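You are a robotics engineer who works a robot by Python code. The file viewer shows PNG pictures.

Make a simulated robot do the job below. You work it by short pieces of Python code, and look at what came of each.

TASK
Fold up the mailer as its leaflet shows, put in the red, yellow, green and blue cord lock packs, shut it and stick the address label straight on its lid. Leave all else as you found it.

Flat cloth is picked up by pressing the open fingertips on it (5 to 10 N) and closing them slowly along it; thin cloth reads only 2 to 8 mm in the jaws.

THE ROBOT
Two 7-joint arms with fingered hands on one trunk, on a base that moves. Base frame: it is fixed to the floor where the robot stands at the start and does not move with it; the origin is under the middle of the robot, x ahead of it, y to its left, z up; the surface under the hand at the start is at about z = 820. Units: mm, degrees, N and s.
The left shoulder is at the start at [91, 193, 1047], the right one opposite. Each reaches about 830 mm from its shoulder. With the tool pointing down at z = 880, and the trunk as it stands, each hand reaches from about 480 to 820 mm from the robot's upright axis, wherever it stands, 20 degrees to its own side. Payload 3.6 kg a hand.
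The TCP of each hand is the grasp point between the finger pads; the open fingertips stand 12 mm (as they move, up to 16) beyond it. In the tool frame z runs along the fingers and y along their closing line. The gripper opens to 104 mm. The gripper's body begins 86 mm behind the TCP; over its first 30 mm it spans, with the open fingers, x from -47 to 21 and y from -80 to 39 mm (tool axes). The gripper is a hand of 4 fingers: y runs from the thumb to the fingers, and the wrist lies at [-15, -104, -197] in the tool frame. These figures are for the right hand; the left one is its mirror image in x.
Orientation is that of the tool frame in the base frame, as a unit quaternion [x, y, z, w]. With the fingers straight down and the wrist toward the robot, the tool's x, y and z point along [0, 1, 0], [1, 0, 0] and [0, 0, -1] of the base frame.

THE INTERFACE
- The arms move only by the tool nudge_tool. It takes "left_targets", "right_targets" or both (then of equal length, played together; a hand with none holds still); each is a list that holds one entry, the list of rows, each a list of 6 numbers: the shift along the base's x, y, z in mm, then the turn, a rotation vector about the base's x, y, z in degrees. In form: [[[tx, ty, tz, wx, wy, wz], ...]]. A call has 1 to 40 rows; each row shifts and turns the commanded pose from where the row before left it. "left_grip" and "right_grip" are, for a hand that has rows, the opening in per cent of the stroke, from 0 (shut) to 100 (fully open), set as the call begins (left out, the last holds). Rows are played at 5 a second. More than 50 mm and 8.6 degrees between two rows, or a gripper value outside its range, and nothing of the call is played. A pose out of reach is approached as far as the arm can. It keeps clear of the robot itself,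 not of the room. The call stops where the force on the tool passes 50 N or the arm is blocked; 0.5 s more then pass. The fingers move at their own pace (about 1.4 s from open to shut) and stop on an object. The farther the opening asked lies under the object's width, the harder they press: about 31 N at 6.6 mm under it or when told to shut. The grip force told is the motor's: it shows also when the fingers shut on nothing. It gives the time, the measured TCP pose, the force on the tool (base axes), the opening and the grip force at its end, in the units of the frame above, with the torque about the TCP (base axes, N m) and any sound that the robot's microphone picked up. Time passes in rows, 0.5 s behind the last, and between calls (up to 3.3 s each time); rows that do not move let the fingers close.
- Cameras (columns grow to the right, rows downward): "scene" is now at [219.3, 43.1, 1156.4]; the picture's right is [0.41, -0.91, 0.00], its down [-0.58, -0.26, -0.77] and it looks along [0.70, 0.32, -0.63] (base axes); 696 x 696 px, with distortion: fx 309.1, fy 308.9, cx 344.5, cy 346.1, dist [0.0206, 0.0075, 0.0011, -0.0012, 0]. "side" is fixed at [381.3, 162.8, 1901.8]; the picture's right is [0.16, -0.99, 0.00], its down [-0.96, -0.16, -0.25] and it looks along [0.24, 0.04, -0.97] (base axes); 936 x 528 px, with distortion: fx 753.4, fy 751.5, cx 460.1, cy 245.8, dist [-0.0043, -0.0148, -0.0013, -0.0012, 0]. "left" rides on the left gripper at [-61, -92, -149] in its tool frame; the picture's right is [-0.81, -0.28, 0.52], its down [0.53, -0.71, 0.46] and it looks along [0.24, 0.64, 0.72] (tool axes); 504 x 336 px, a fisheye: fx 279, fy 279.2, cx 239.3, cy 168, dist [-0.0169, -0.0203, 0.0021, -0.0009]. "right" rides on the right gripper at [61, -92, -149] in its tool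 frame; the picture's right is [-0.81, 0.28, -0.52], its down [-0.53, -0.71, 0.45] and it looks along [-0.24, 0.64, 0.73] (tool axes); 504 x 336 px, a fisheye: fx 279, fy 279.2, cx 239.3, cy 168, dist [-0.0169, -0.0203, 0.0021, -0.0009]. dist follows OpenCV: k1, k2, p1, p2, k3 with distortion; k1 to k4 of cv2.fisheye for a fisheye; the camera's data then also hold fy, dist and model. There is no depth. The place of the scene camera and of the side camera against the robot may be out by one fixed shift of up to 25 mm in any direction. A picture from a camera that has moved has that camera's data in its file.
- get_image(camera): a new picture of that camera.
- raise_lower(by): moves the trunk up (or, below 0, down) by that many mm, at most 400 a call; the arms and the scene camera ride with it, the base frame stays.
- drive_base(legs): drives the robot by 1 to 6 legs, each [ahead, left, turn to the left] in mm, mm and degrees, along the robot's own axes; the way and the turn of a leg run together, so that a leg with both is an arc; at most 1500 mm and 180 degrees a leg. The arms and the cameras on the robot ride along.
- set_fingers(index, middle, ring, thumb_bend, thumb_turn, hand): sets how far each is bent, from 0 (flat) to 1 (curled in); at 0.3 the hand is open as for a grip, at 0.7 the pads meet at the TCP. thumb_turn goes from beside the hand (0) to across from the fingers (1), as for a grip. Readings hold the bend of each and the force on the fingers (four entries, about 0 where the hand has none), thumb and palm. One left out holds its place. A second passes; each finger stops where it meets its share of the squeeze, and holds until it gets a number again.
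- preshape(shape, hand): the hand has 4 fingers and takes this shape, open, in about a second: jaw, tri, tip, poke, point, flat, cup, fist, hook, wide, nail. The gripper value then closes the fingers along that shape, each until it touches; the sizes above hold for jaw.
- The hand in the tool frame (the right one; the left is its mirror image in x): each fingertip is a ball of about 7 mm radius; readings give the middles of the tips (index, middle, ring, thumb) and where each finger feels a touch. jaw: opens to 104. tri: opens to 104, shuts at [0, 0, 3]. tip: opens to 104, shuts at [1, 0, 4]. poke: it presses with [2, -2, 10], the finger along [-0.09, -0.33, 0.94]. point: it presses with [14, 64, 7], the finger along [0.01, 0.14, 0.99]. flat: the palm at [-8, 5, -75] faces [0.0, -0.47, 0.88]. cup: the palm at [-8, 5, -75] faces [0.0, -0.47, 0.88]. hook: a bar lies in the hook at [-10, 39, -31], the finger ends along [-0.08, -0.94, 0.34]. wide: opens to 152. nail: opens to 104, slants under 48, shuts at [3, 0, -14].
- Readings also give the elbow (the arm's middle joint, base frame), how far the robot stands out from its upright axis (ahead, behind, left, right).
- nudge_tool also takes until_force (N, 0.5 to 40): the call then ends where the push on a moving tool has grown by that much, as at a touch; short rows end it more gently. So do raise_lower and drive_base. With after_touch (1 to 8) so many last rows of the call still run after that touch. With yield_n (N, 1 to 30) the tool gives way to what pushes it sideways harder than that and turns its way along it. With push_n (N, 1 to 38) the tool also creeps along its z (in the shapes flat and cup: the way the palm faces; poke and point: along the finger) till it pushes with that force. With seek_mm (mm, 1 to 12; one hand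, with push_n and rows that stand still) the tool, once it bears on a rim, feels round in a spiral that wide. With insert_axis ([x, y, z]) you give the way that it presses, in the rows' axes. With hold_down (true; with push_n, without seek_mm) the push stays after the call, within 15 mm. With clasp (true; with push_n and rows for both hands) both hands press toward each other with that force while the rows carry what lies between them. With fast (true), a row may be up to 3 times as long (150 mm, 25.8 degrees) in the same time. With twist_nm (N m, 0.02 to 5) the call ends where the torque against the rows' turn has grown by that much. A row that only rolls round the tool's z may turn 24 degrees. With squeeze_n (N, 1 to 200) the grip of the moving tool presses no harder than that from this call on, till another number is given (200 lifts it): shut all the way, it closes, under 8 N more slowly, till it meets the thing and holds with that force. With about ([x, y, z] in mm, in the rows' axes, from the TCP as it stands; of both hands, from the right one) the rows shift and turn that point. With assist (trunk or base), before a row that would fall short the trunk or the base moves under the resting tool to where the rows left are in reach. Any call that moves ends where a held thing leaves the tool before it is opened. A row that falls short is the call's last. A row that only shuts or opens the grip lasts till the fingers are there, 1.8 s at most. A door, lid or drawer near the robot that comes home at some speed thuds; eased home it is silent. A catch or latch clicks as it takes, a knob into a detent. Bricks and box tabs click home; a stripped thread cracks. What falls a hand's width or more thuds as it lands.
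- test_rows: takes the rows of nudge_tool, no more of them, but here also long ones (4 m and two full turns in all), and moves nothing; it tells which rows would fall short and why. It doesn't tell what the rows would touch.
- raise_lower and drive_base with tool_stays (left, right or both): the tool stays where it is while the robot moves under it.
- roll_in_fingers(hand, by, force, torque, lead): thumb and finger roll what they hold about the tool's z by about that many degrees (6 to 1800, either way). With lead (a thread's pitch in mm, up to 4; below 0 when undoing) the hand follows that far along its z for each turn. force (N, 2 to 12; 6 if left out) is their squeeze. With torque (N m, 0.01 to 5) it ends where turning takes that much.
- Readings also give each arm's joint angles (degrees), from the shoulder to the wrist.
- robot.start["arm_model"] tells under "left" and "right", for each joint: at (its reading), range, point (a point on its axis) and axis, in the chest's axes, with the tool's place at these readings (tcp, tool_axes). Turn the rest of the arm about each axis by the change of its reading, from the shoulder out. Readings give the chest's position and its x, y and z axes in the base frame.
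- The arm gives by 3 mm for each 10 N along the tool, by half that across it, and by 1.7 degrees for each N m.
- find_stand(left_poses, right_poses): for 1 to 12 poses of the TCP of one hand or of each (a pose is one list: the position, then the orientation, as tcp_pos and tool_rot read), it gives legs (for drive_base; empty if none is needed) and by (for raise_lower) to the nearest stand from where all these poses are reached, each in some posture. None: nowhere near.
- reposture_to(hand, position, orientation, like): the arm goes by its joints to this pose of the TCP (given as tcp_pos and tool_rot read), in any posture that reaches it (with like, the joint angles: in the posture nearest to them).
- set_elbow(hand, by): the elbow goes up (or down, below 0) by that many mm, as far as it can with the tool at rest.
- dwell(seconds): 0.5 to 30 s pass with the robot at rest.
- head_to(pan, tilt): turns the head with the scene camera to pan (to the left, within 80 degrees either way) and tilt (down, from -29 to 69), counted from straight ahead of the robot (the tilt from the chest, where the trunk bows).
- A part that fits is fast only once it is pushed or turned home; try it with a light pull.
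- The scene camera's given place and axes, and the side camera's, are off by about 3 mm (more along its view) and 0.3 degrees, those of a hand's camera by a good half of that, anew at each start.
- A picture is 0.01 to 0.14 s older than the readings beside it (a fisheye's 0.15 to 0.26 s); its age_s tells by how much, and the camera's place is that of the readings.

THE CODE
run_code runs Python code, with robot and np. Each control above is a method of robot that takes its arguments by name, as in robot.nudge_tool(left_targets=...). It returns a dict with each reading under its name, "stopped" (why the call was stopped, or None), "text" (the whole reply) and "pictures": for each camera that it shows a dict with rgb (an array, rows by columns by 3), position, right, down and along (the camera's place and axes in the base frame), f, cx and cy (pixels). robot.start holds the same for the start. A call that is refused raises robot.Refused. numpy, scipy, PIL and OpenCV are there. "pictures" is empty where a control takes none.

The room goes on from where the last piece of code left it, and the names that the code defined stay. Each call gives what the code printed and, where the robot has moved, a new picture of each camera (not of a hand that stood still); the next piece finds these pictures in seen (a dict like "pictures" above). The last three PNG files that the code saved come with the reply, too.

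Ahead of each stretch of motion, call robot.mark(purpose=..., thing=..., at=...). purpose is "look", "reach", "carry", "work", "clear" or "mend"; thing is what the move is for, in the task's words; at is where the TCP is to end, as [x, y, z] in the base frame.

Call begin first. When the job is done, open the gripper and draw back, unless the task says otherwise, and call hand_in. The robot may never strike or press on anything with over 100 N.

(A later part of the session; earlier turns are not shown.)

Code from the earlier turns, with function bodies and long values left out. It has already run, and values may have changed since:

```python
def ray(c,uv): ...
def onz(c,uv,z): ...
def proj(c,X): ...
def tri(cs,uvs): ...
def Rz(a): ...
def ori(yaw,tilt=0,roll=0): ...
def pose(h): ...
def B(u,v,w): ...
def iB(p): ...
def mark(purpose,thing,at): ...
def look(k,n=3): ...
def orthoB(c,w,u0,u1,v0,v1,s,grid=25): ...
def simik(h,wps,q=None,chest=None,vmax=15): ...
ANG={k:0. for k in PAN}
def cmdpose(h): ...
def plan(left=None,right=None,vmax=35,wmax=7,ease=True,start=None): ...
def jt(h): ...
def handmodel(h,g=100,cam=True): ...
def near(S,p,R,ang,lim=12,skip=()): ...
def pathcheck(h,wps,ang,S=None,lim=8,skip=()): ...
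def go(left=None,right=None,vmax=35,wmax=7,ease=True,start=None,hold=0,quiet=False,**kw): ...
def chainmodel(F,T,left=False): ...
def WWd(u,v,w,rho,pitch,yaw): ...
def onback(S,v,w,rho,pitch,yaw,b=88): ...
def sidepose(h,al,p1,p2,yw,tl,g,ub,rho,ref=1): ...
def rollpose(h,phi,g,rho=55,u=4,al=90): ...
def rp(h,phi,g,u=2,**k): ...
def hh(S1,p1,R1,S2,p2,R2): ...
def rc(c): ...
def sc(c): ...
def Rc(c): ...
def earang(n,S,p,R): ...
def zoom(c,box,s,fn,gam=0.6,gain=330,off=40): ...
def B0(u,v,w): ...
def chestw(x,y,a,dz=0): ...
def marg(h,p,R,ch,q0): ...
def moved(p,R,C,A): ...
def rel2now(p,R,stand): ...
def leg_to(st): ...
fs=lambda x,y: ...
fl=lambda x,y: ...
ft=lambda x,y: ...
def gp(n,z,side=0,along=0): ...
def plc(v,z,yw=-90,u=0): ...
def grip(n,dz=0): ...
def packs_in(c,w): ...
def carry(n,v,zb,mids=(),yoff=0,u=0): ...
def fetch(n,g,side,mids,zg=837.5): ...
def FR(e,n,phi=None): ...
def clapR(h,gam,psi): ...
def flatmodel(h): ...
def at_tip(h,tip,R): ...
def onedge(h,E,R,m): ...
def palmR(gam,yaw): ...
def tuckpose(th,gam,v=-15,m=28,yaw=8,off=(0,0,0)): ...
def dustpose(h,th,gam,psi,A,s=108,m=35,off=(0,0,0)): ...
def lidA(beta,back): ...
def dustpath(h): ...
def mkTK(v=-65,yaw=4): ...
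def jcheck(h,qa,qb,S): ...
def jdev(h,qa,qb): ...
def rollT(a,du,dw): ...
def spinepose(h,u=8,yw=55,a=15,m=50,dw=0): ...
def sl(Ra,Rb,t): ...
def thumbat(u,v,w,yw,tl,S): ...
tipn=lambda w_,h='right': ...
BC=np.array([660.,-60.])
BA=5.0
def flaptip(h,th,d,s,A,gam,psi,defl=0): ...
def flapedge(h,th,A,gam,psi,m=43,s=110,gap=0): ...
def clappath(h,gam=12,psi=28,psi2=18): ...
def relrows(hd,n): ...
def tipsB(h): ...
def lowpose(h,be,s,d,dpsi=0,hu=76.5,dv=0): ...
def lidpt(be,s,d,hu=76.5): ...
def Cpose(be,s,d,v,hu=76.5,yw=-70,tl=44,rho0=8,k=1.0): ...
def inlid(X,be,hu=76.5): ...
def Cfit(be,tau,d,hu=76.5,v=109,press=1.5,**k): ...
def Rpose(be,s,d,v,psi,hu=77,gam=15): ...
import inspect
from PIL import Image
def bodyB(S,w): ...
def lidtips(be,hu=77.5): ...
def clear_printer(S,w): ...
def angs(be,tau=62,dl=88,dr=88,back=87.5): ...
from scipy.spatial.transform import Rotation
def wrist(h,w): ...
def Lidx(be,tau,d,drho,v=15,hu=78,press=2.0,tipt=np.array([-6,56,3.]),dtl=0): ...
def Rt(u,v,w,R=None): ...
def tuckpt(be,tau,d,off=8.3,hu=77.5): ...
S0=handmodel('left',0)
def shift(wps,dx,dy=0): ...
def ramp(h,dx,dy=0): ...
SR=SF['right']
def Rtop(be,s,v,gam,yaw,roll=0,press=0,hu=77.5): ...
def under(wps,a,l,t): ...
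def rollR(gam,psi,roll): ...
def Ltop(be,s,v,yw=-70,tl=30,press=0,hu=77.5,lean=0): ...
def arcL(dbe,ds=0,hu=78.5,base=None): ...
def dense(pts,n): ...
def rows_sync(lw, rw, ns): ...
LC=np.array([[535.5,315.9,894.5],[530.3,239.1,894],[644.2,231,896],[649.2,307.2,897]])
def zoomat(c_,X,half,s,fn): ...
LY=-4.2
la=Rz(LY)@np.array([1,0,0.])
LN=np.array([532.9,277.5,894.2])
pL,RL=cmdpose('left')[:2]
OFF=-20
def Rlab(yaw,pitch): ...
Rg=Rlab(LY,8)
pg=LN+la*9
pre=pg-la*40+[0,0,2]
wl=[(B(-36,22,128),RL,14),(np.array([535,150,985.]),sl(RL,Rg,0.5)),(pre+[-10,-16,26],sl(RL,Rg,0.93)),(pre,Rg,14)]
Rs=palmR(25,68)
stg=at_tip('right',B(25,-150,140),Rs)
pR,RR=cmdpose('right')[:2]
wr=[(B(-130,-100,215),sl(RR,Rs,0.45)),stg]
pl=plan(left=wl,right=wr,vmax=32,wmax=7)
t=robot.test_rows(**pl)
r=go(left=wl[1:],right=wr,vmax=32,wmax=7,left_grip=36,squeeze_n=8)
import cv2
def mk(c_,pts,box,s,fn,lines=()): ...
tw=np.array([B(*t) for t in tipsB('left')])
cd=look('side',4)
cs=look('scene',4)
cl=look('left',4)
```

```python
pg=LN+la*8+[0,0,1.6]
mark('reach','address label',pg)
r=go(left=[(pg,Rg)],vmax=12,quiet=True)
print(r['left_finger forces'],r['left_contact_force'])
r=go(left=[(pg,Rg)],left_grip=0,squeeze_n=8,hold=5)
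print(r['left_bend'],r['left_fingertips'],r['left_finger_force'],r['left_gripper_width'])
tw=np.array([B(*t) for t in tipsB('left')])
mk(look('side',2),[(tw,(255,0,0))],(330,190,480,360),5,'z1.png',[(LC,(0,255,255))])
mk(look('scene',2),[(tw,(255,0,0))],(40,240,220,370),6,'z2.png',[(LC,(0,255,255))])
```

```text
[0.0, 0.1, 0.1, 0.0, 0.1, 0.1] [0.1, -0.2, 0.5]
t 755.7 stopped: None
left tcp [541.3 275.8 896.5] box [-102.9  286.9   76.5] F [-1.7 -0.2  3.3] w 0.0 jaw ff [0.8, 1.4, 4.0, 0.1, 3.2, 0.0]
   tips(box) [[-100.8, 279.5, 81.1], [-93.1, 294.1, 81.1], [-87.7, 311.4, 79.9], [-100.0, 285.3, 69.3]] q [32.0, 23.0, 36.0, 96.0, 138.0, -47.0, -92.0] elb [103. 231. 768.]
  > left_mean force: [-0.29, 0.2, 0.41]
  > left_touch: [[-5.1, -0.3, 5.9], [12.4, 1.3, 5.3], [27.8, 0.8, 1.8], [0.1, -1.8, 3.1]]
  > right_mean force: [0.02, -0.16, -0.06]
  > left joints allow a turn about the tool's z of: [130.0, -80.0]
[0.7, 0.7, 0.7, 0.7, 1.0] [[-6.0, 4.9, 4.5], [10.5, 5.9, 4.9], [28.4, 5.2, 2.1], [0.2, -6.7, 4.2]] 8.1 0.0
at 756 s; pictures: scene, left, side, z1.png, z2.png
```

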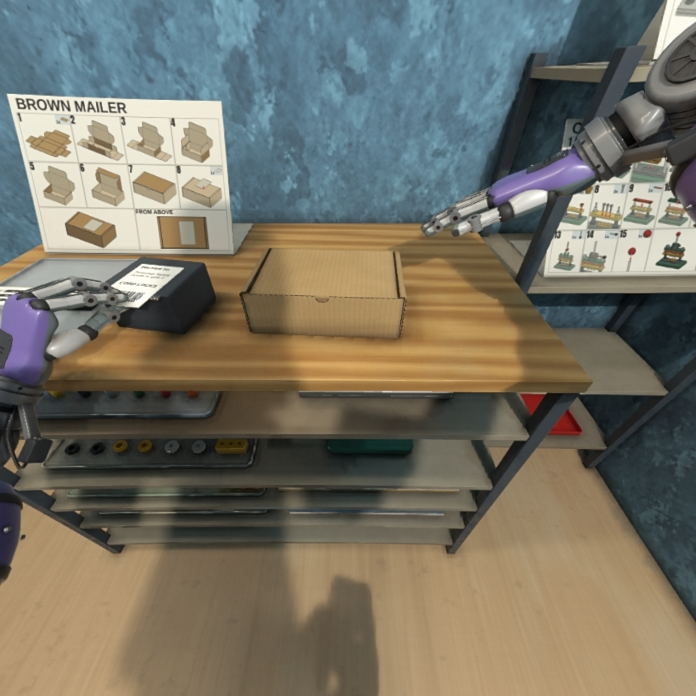

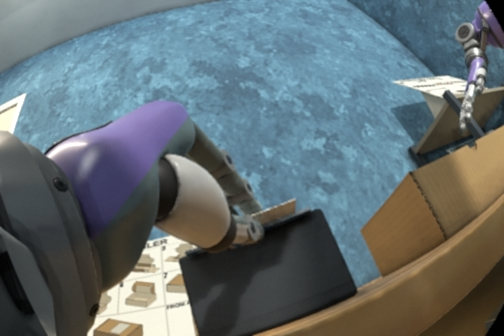

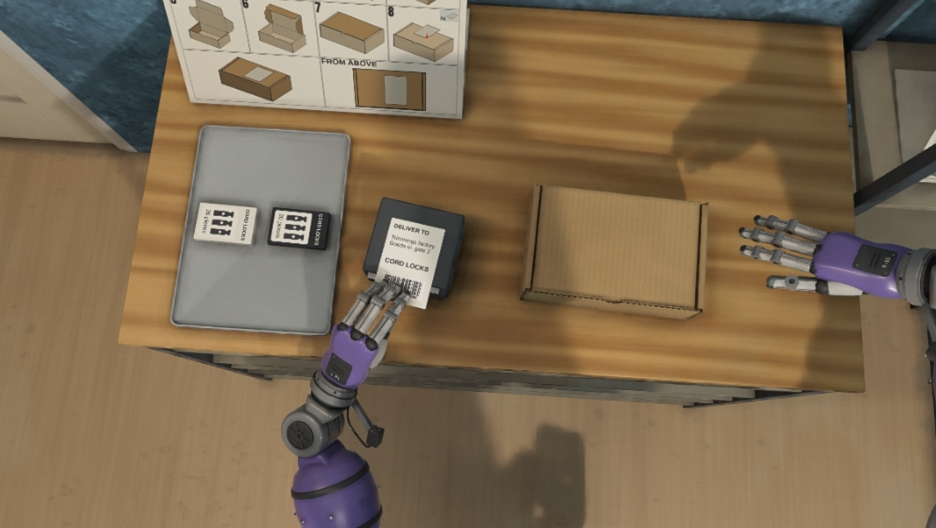

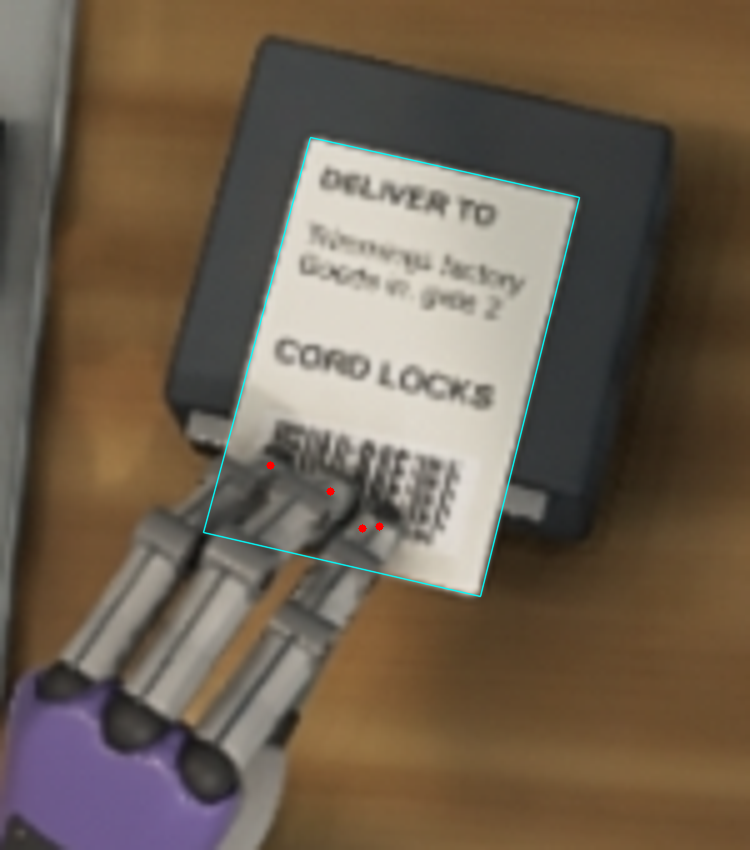

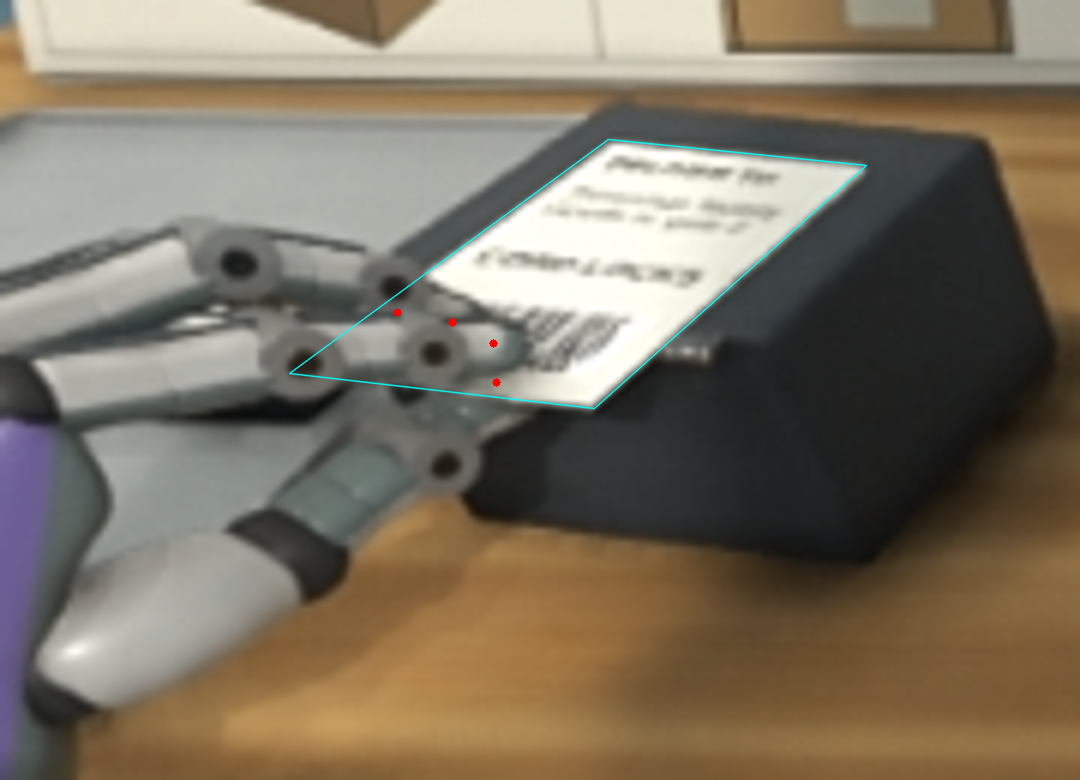

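```python
w=(pg-la*6+[0,0,28],Rg)
mark('carry','address label',w[0])
r=go(left=[w],vmax=4,until_force=6,hold=1)
print(r['left_bend'],r['left_fingertips'],r['left_finger_force'],r['left_gripper_width'])
tw=np.array([B(*t) for t in tipsB('left')])
mk(look('side',2),[(tw,(255,0,0))],(330,190,480,360),5,'z1.png',[(LC,(0,255,255))])
mk(look('scene',2),[(tw,(255,0,0))],(40,240,220,370),6,'z2.png',[(LC,(0,255,255))])
```

```text
t 758.1 stopped: None
left tcp [534.3 276.6 921.1] box [-109.8  288.   101.1] F [-0.5  0.3 -0.2] w 0.0 jaw ff [4.0, 2.9, 0.0, 0.0, 7.5, 0.0]
   tips(box) [[-107.8, 280.0, 106.9], [-99.4, 295.3, 104.8], [-98.3, 312.6, 102.1], [-108.3, 287.0, 94.5]] q [30.0, 25.0, 37.0, 100.0, 137.0, -44.0, -89.0] elb [100. 241. 770.]
  > left_touch: [[-5.8, 0.8, 3.1], [10.0, -1.2, 4.4], -, [0.8, -0.1, 2.4]]
  > left joints allow a turn about the tool's z of: [140.0, -80.0]
[0.7, 0.7, 0.71, 0.7, 1.0] [[-6.6, 6.1, 4.6], [10.9, 5.0, 5.7], [27.1, 2.3, -0.5], [0.1, -6.3, 2.6]] 8.0 0.0
at 758 s; pictures: scene, left, side, z1.png, z2.png
```

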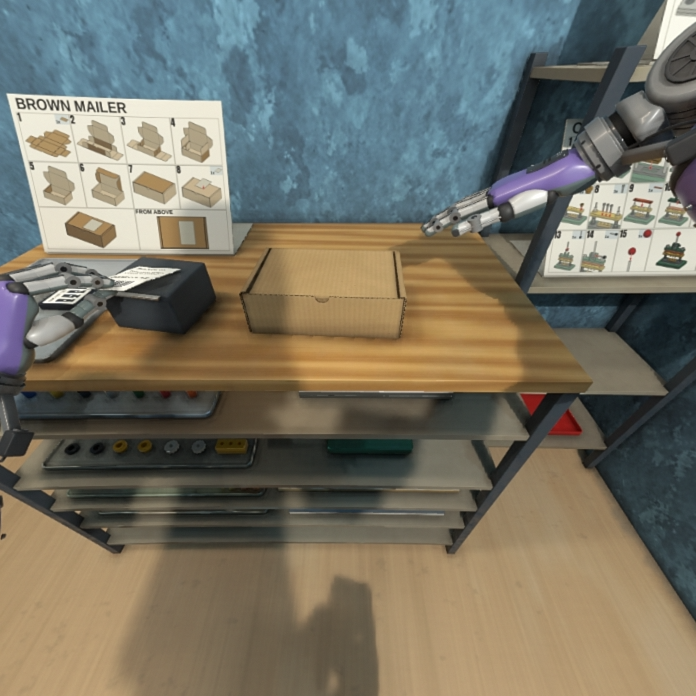

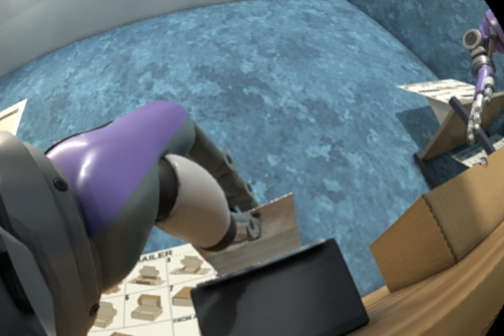

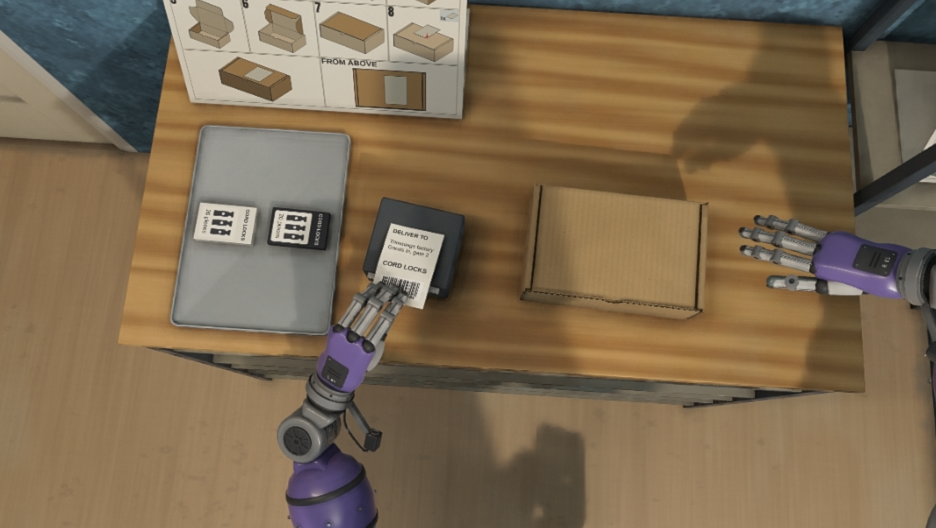

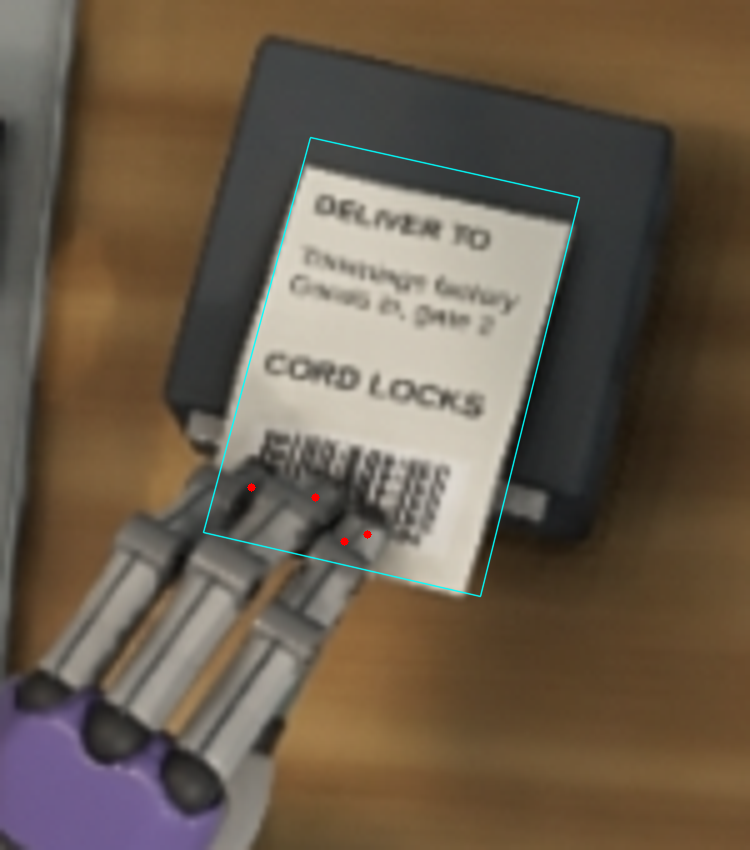

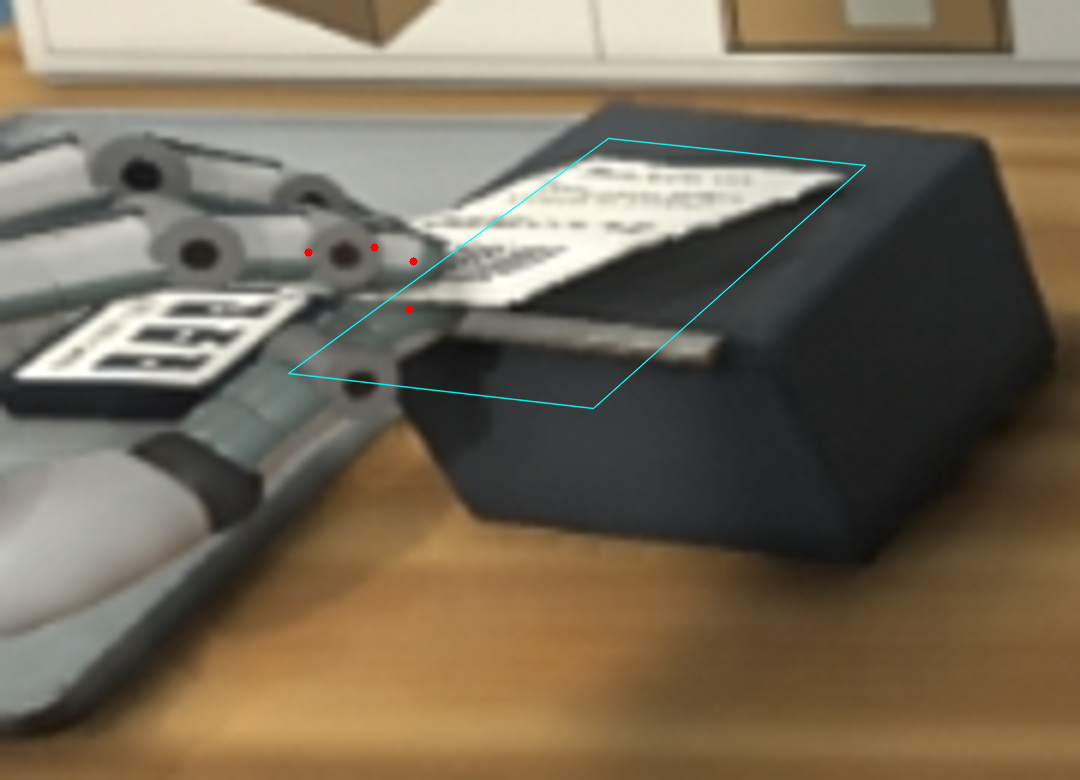

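```python
cd=look('side',6); cs=look('scene',6); c_box_t=cd; c_box_s=cs
ANG.update(angs(0,90,88,88,89)); ANG['front']=90
im=orthoB(cd,76,-100,100,-145,145,4,True)
print(type(im))
```

```text
<class 'numpy.ndarray'>
at 758 s; pictures: none, as the robot has not moved
```

```python
Image.fromarray(orthoB(cd,76,-100,100,-145,145,4,True).astype(np.uint8)).save('z1.png')
Image.fromarray(orthoB(cs,76,-100,100,-145,145,4,True).astype(np.uint8)).save('z2.png')
```

```text
at 758 s; pictures: z1.png, z2.png
```

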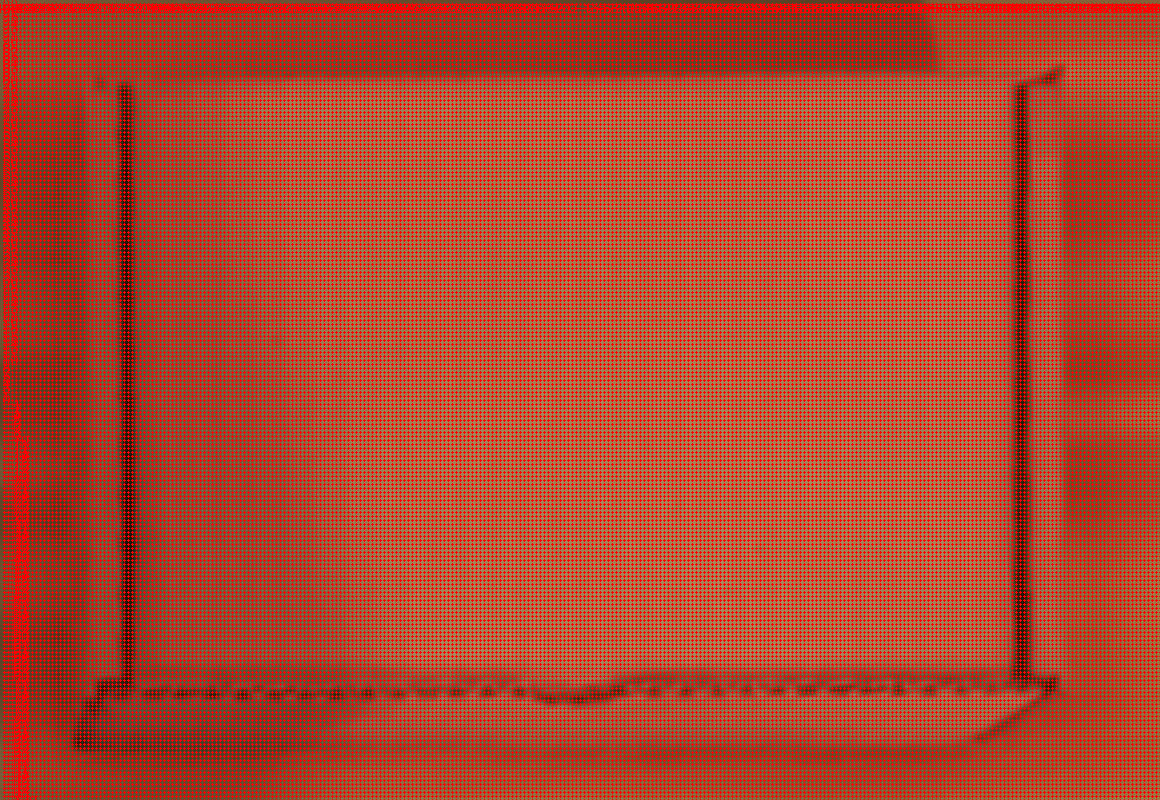

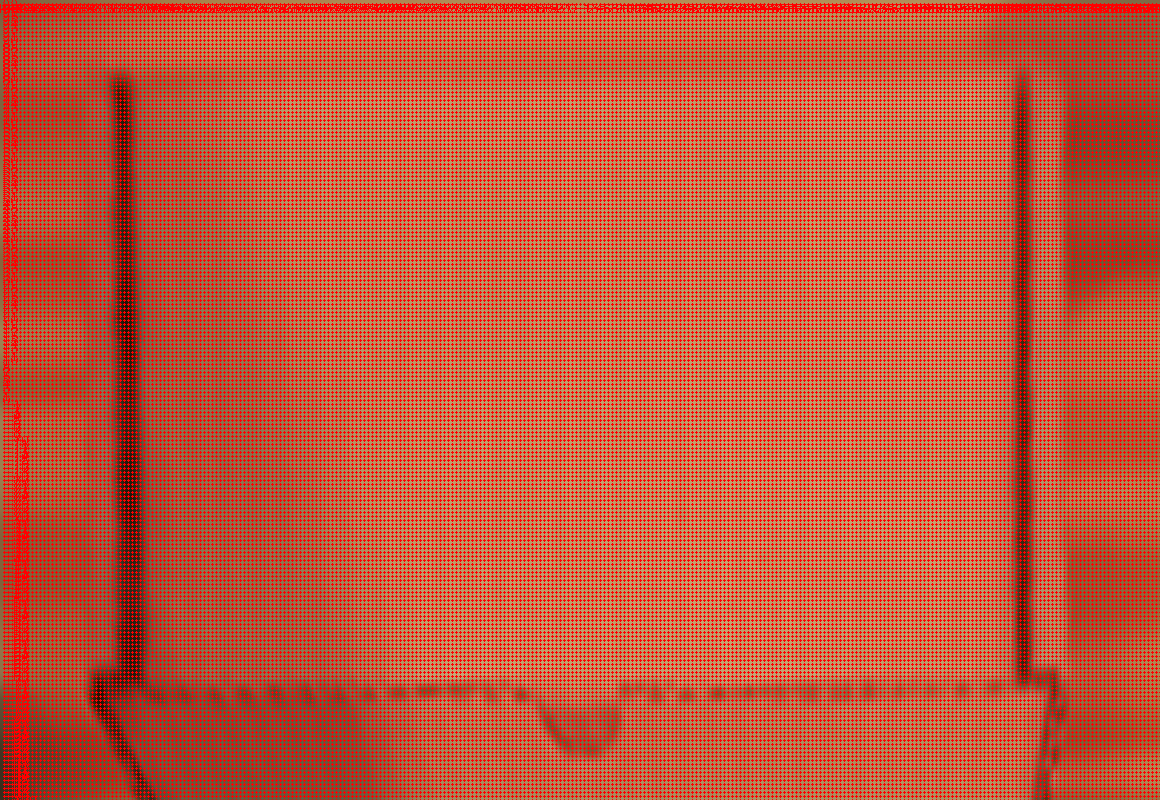

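```python
BC=np.array(BC)+(Rz(BA)@np.array([4.5,1.6,0]))[:2]; BA=BA+0.3
print(BC,BA,iB(B(1,2,3)),B(0,0,0))
Rp=Rlab(BA,12)
p0=cmdpose('left')[0]
hov=(B(-48,-17.5,155),Rp)
wl=[(p0+[-4,-8,45],Rg,14),(B(-75,130,165),sl(Rg,Rp,0.6)),hov]
print(simik('left',[w[:2] for w in wl]),hh(S0,*hov,SR,*cmdpose('right')[:2]))
pl=plan(left=wl,vmax=26,wmax=6); t=robot.test_rows(**pl); print(t['text'][:200])
if 'every row' in t['text']:
    mark('carry','address label',hov[0])
    r=go(left=wl,vmax=26,wmax=6,hold=1)
```

```text
[658.8  -5.5] 2.3508593392572665 [1. 2. 3.] [658.8  -5.5 820. ]
(array([ 46.,  -3.,  -3., 120.,  28., -17., -21.]), np.float64(0.0), array([174.,  73., 745.])) (121, 0, 0)
every row is in reach
left fingertips at the last pose, as now bent (base frame): [[615.0, -31.0, 982.0], [621.0, -15.0, 979.0], [620.0, 2.0, 976.0], [613.0, -25.0, 970.0]]
t 763.0 stopped: None
left tcp [611.5 -23.3 975.1] box [-48.  -15.9 155.1] F [-0.  -0.4 -0.3] w 0.0 jaw ff [4.2, 2.5, 0.0, 0.1, 7.0, 0.0]
   tips(box) [[-44.8, -23.7, 160.6], [-39.7, -6.9, 158.6], [-38.8, 9.7, 155.6], [-46.3, -16.8, 149.3]] q [56.0, 32.0, -30.0, 120.0, 126.0, 30.0, -94.0] elb [220. 241. 804.]
  > left_touch: [[-6.2, 1.2, 2.9], [11.0, 0.6, 4.1], -, [0.7, -0.3, 3.1]]
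  > left joints allow a turn about the tool's z of: [310.0, -160.0]
at 763 s; pictures: scene, left, side
```

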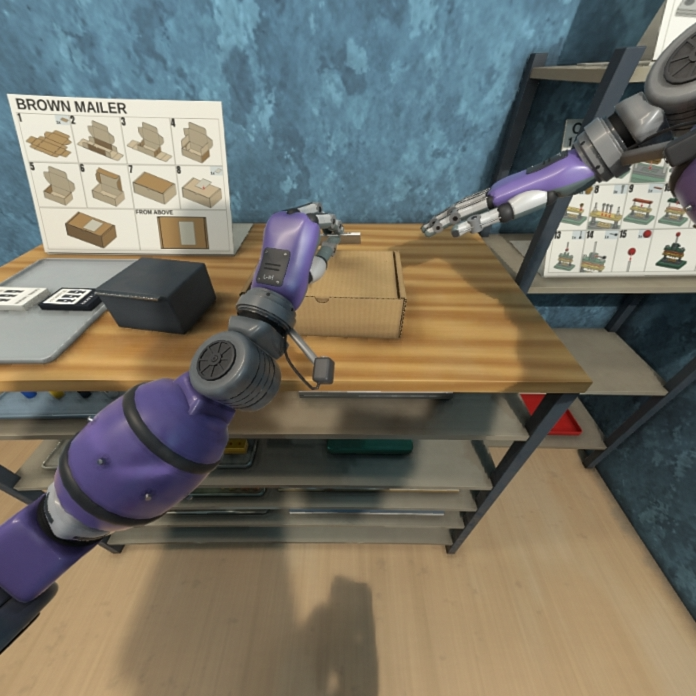

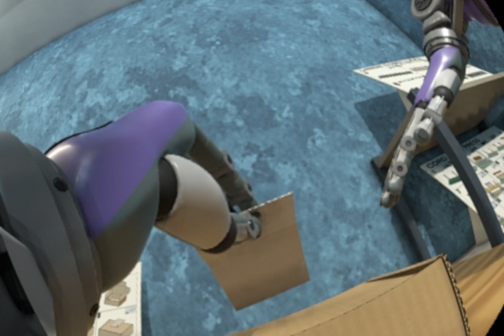

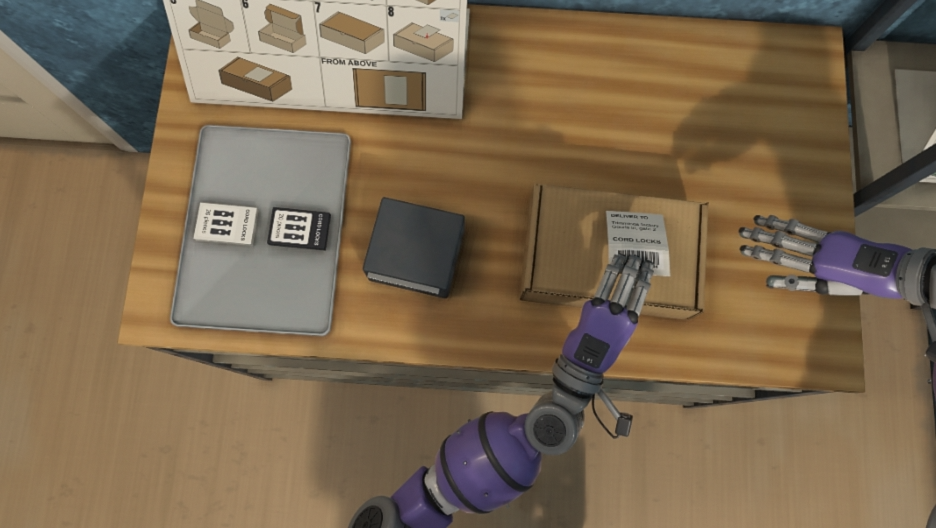

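```python
cd=look('side',6); cl=look('left',4); cs=look('scene',4)
zoom(cd,(590,195,690,295),10,'z1.png')
zoom(cl,(185,180,325,320),7,'z2.png')
zoom(cs,(300,200,380,270),12,'z3.png')
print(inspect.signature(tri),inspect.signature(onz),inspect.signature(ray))
```

```text
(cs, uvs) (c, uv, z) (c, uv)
at 763 s; pictures: z1.png, z2.png, z3.png
```

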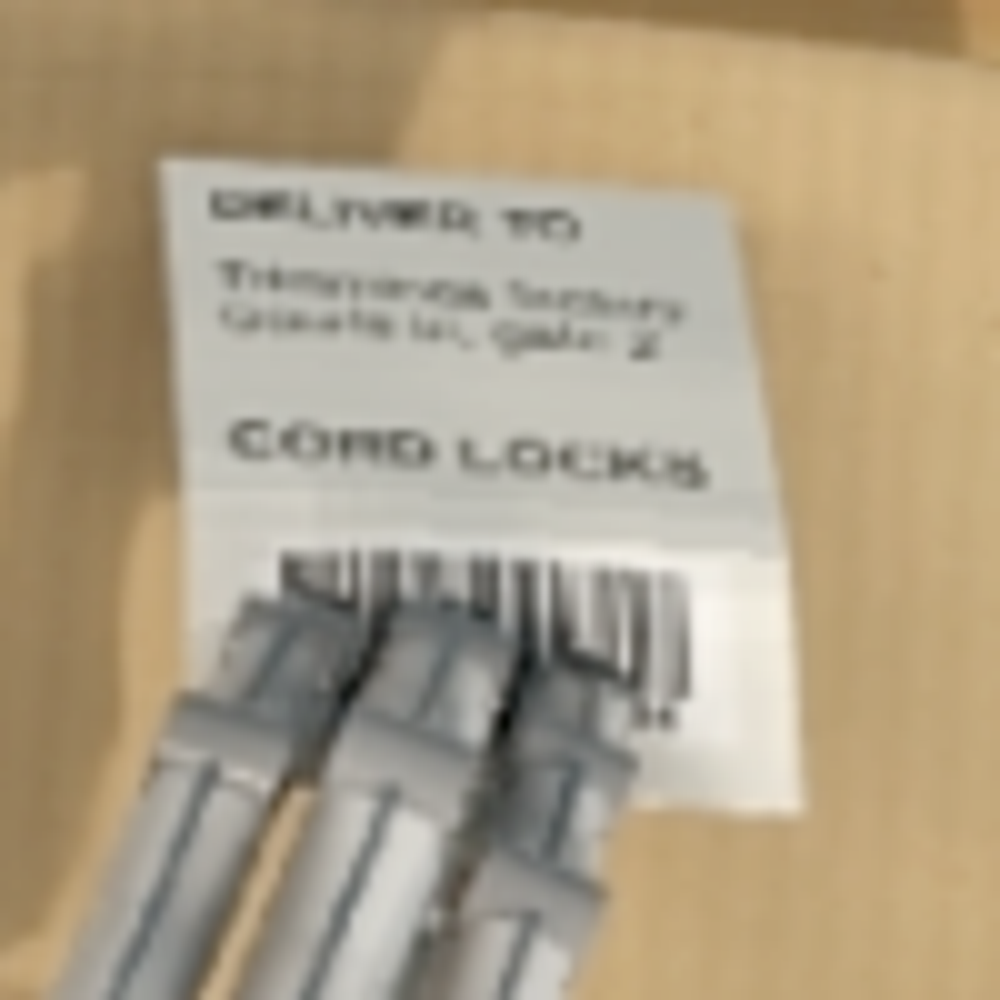

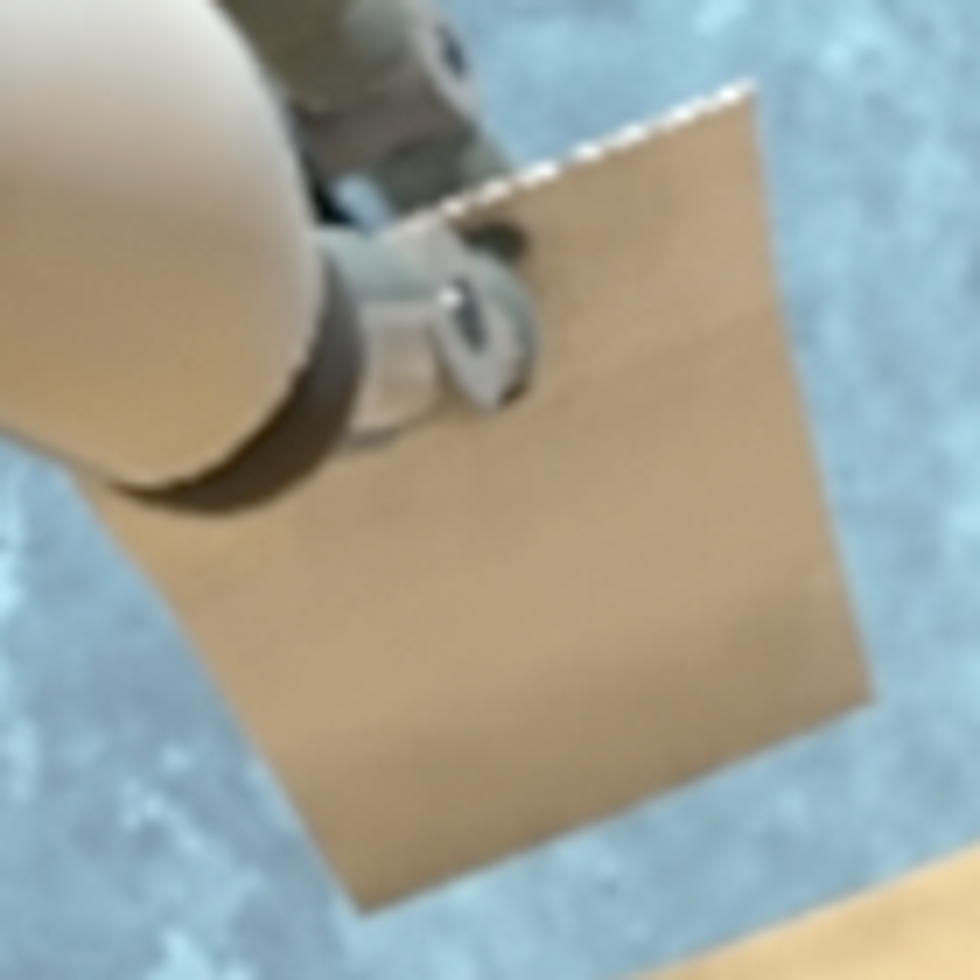

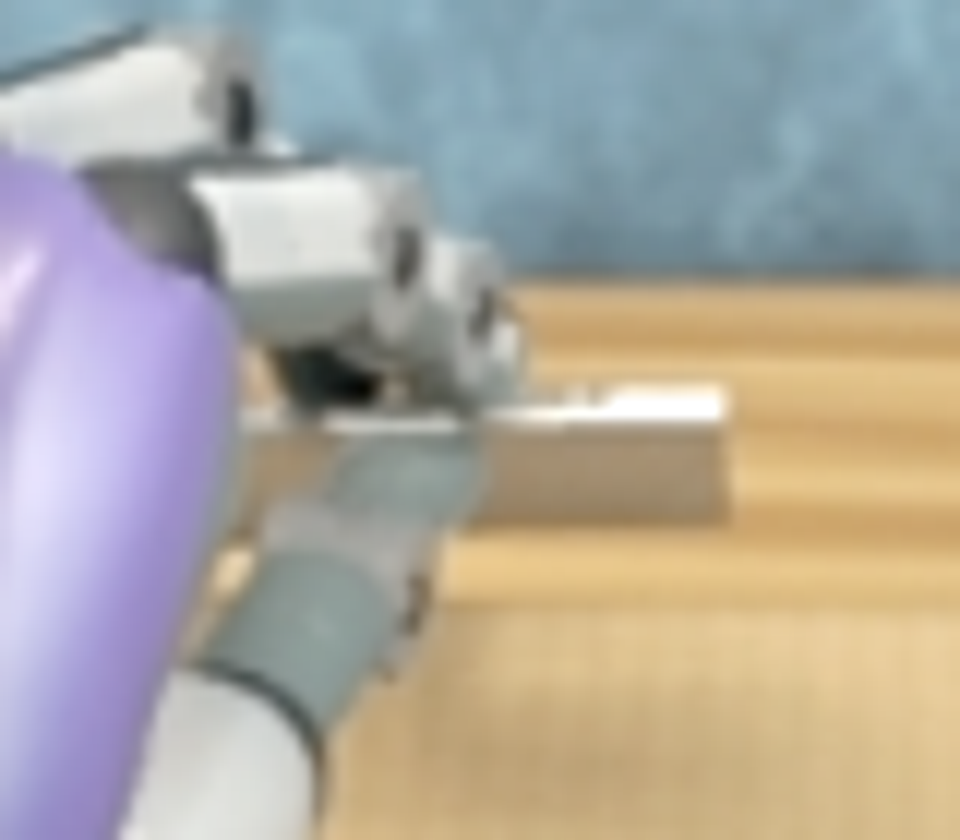

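```python
def uvz(x,y,box,s): return (box[0]+x/s-0.5,box[1]+y/s-0.5)
bd=(590,195);bl=(185,180);bs=(300,200)
pts={'FL':[(cd,uvz(160,158,bd,10)),(cl,uvz(360,917,bl,7))],
     'FR':[(cd,uvz(728,197,bd,10)),(cl,uvz(878,700,bl,7)),(cs,uvz(730,522,bs,12))],
     'NR':[(cd,uvz(806,816,bd,10)),(cl,uvz(753,82,bl,7)),(cs,uvz(726,415,bs,12))],
     'KR':[(cd,uvz(786,556,bd,10)),(cl,uvz(780,305,bl,7)),(cs,uvz(724,388,bs,12))]}
for k,v in pts.items():
    X=tri([a for a,b in v],[b for a,b in v])
    X0=X[0] if isinstance(X,tuple) else X
    print(k,iB(X0), X[1:] if isinstance(X,tuple) else '')
    if len(v)==3:
        X=tri([v[0][0],v[2][0]],[v[0][1],v[2][1]]); X0=X[0] if isinstance(X,tuple) else X; print('   side+scene',iB(X0))
        X=tri([v[0][0],v[1][0]],[v[0][1],v[1][1]]); X0=X[0] if isinstance(X,tuple) else X; print('   side+hand',iB(X0))
print(iB(pose('left')[0]),iB(cmdpose('left')[0]))
```

```text
FL [ 40.6  22.  102. ] ([1.4883210204098076, 1.4883210204098742],)
FR [ 42.4 -53.1 105.6] ([0.612522256534846, 0.8753562861753295, 0.6953117239672085],)
   side+scene [ 43.2 -52.9 104.5]
   side+hand [ 42.6 -53.1 106.1]
NR [-55.  -53.2 160.3] ([0.11430669800118912, 0.1529722232735147, 0.18835464745192598],)
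   side+scene [-54.8 -53.3 160. ]
   side+hand [-54.9 -53.2 160.5]
KR [-18.4 -52.4 148.4] ([0.399243140090045, 0.3507780791573959, 0.10022678342396411],)
   side+scene [-18.2 -52.3 148.1]
   side+hand [-18.4 -52.4 148.4]
[-48.  -15.9 155.1] [-48.  -15.9 155.1]
at 763 s; pictures: none, as the robot has not moved
```

```python
vT=-17.8
W=[(B(-32.5,vT,130),Rlab(BA-0.3,12),6),(B(-32.7,vT,127),Rlab(BA-0.3,12),3),(B(-41.3,vT,113),Rlab(BA-0.3,15),4),(B(-45.2,vT,99),Rlab(BA-0.3,20),4)]
S10=handmodel('left',20)
for w in W: print(near(S0,w[0],w[1],ANG,lim=14),near(S10,w[0],w[1],ANG,lim=14), (lambda X:(X[:,2]-S0[:,3])[X[:,0]>500-S0[:,3]].min())(w[0]+S0[:,:3]@w[1].T))
print(simik('left',[w[:2] for w in W]))
def Rpress(u,v,w,gam=28,yaw=74,roll=-9):
    R=palmR(gam,yaw)
    ax=Rz(BA)@np.array([np.cos(np.radians(yaw))*np.cos(np.radians(gam)),np.sin(np.radians(yaw))*np.cos(np.radians(gam)),-np.sin(np.radians(gam))])
    R=Rotation.from_rotvec(np.radians(roll)*ax).as_matrix()@R
    return at_tip('right',B(u,v,w),R)
for yaw in (68,74):
  for roll in (0,-9):
    pz=Rpress(38,-20,84,yaw=yaw,roll=roll); X,rr=bodyB(SR,pz)
    print(yaw,roll,X[:4].round().tolist(),simik('right',[pz])[:2],hh(S10,*W[-1][:2],SR,*pz),near(SR[3:],*pz,ANG,lim=10))
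```

```text
{} {'front': (13, 25)} 872.3456513341212
{'front': (12, 25)} {'front': (10, 25), 'lid': (13, 24)} 869.3456513341212
{'front': (6, 24), 'lid': (8, 24), 'tuck': (8, 24)} {'front': (2, 24), 'lid': (5, 24), 'tuck': (5, 24)} 894.4544923735458
{'front': (-1, 24), 'lid': (1, 23), 'tuck': (3, 23)} {'front': (-3, 23), 'lid': (-6, 23), 'tuck': (-5, 23)} 886.7159409676082
(array([ 58.,  39., -40., 118., 127.,  37., -86.]), np.float64(0.0), array([223., 265., 822.]))
68 0 [[13.0, -21.0, 89.0], [38.0, -20.0, 84.0], [55.0, -37.0, 89.0], [-28.0, -47.0, 112.0]] (array([117.,  10., -61.,  49.,  89., -76., -40.]), np.float64(0.0)) (10, 0, 3) {'lid': (5, 7)}
68 -9 [[13.0, -22.0, 86.0], [38.0, -20.0, 84.0], [55.0, -35.0, 92.0], [-29.0, -50.0, 104.0]] (array([116.,  12., -61.,  54.,  86., -73., -45.]), np.float64(0.0)) (15, 0, 3) {'lid': (5, 7)}
74 0 [[13.0, -23.0, 89.0], [38.0, -20.0, 84.0], [57.0, -35.0, 89.0], [-25.0, -53.0, 112.0]] (array([120.,   5., -59.,  35.,  92., -80., -54.]), np.float64(0.0)) (17, 0, 3) {'lid': (5, 7)}
74 -9 [[13.0, -25.0, 86.0], [38.0, -20.0, 84.0], [57.0, -33.0, 92.0], [-26.0, -57.0, 104.0]] (array([118.,   7., -59.,  42.,  89., -76., -58.]), np.float64(0.0)) (22, 0, 3) {'lid': (5, 7)}
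at 763 s; pictures: none, as the robot has not moved
```

```python
W=[(B(-32.5,vT,131),Rlab(BA-0.3,12),6),(B(-32.7,vT,127),Rlab(BA-0.3,12),3),(B(-40.3,vT,115),Rlab(BA-0.3,15),4),(B(-43.6,vT,107),Rlab(BA-0.3,20),4)]
print(near(S0,*W[-1][:2],ANG,lim=14))
mark('carry','address label (onto the lid)',W[-1][0])
r=go(left=W,vmax=6,wmax=2.5,hold=1)
cd=look('side',4); cl=look('left',3); cs=look('scene',3)
tgt=np.array([B(-56,20.5,76),B(-56,-55.5,76),B(58,-55.5,76.5),B(58,20.5,76.5)])
mk(cd,[],(570,180,720,320),7,'z1.png',[(tgt,(255,0,0))])
mk(cl,[],(170,160,350,320),6,'z2.png',[(tgt,(255,0,0))])
mk(cs,[],(280,220,420,320),8,'z3.png',[(tgt,(255,0,0))])
```

```text
{'front': (5, 24), 'lid': (8, 24), 'tuck': (8, 24)}
t 766.5 stopped: None
left tcp [615.7 -26.1 927.2] box [-43.9 -18.8 107.2] F [ 0.5  0.4 -0.1] w 0.0 jaw ff [4.1, 2.5, 0.1, 0.1, 7.0, 0.0]
   tips(box) [[-39.9, -26.6, 112.2], [-35.2, -9.8, 109.4], [-34.8, 6.8, 106.3], [-43.1, -19.8, 101.2]] q [55.0, 34.0, -33.0, 119.0, 133.0, 34.0, -96.0] elb [215. 244. 802.]
  > left_touch: [[-6.5, 1.2, 3.1], [11.9, -0.3, 3.8], -, [0.0, 0.1, 2.5]]
  > left joints allow a turn about the tool's z of: [310.0, -160.0]
at 766 s; pictures: scene, left, side, z1.png, z2.png, z3.png
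```

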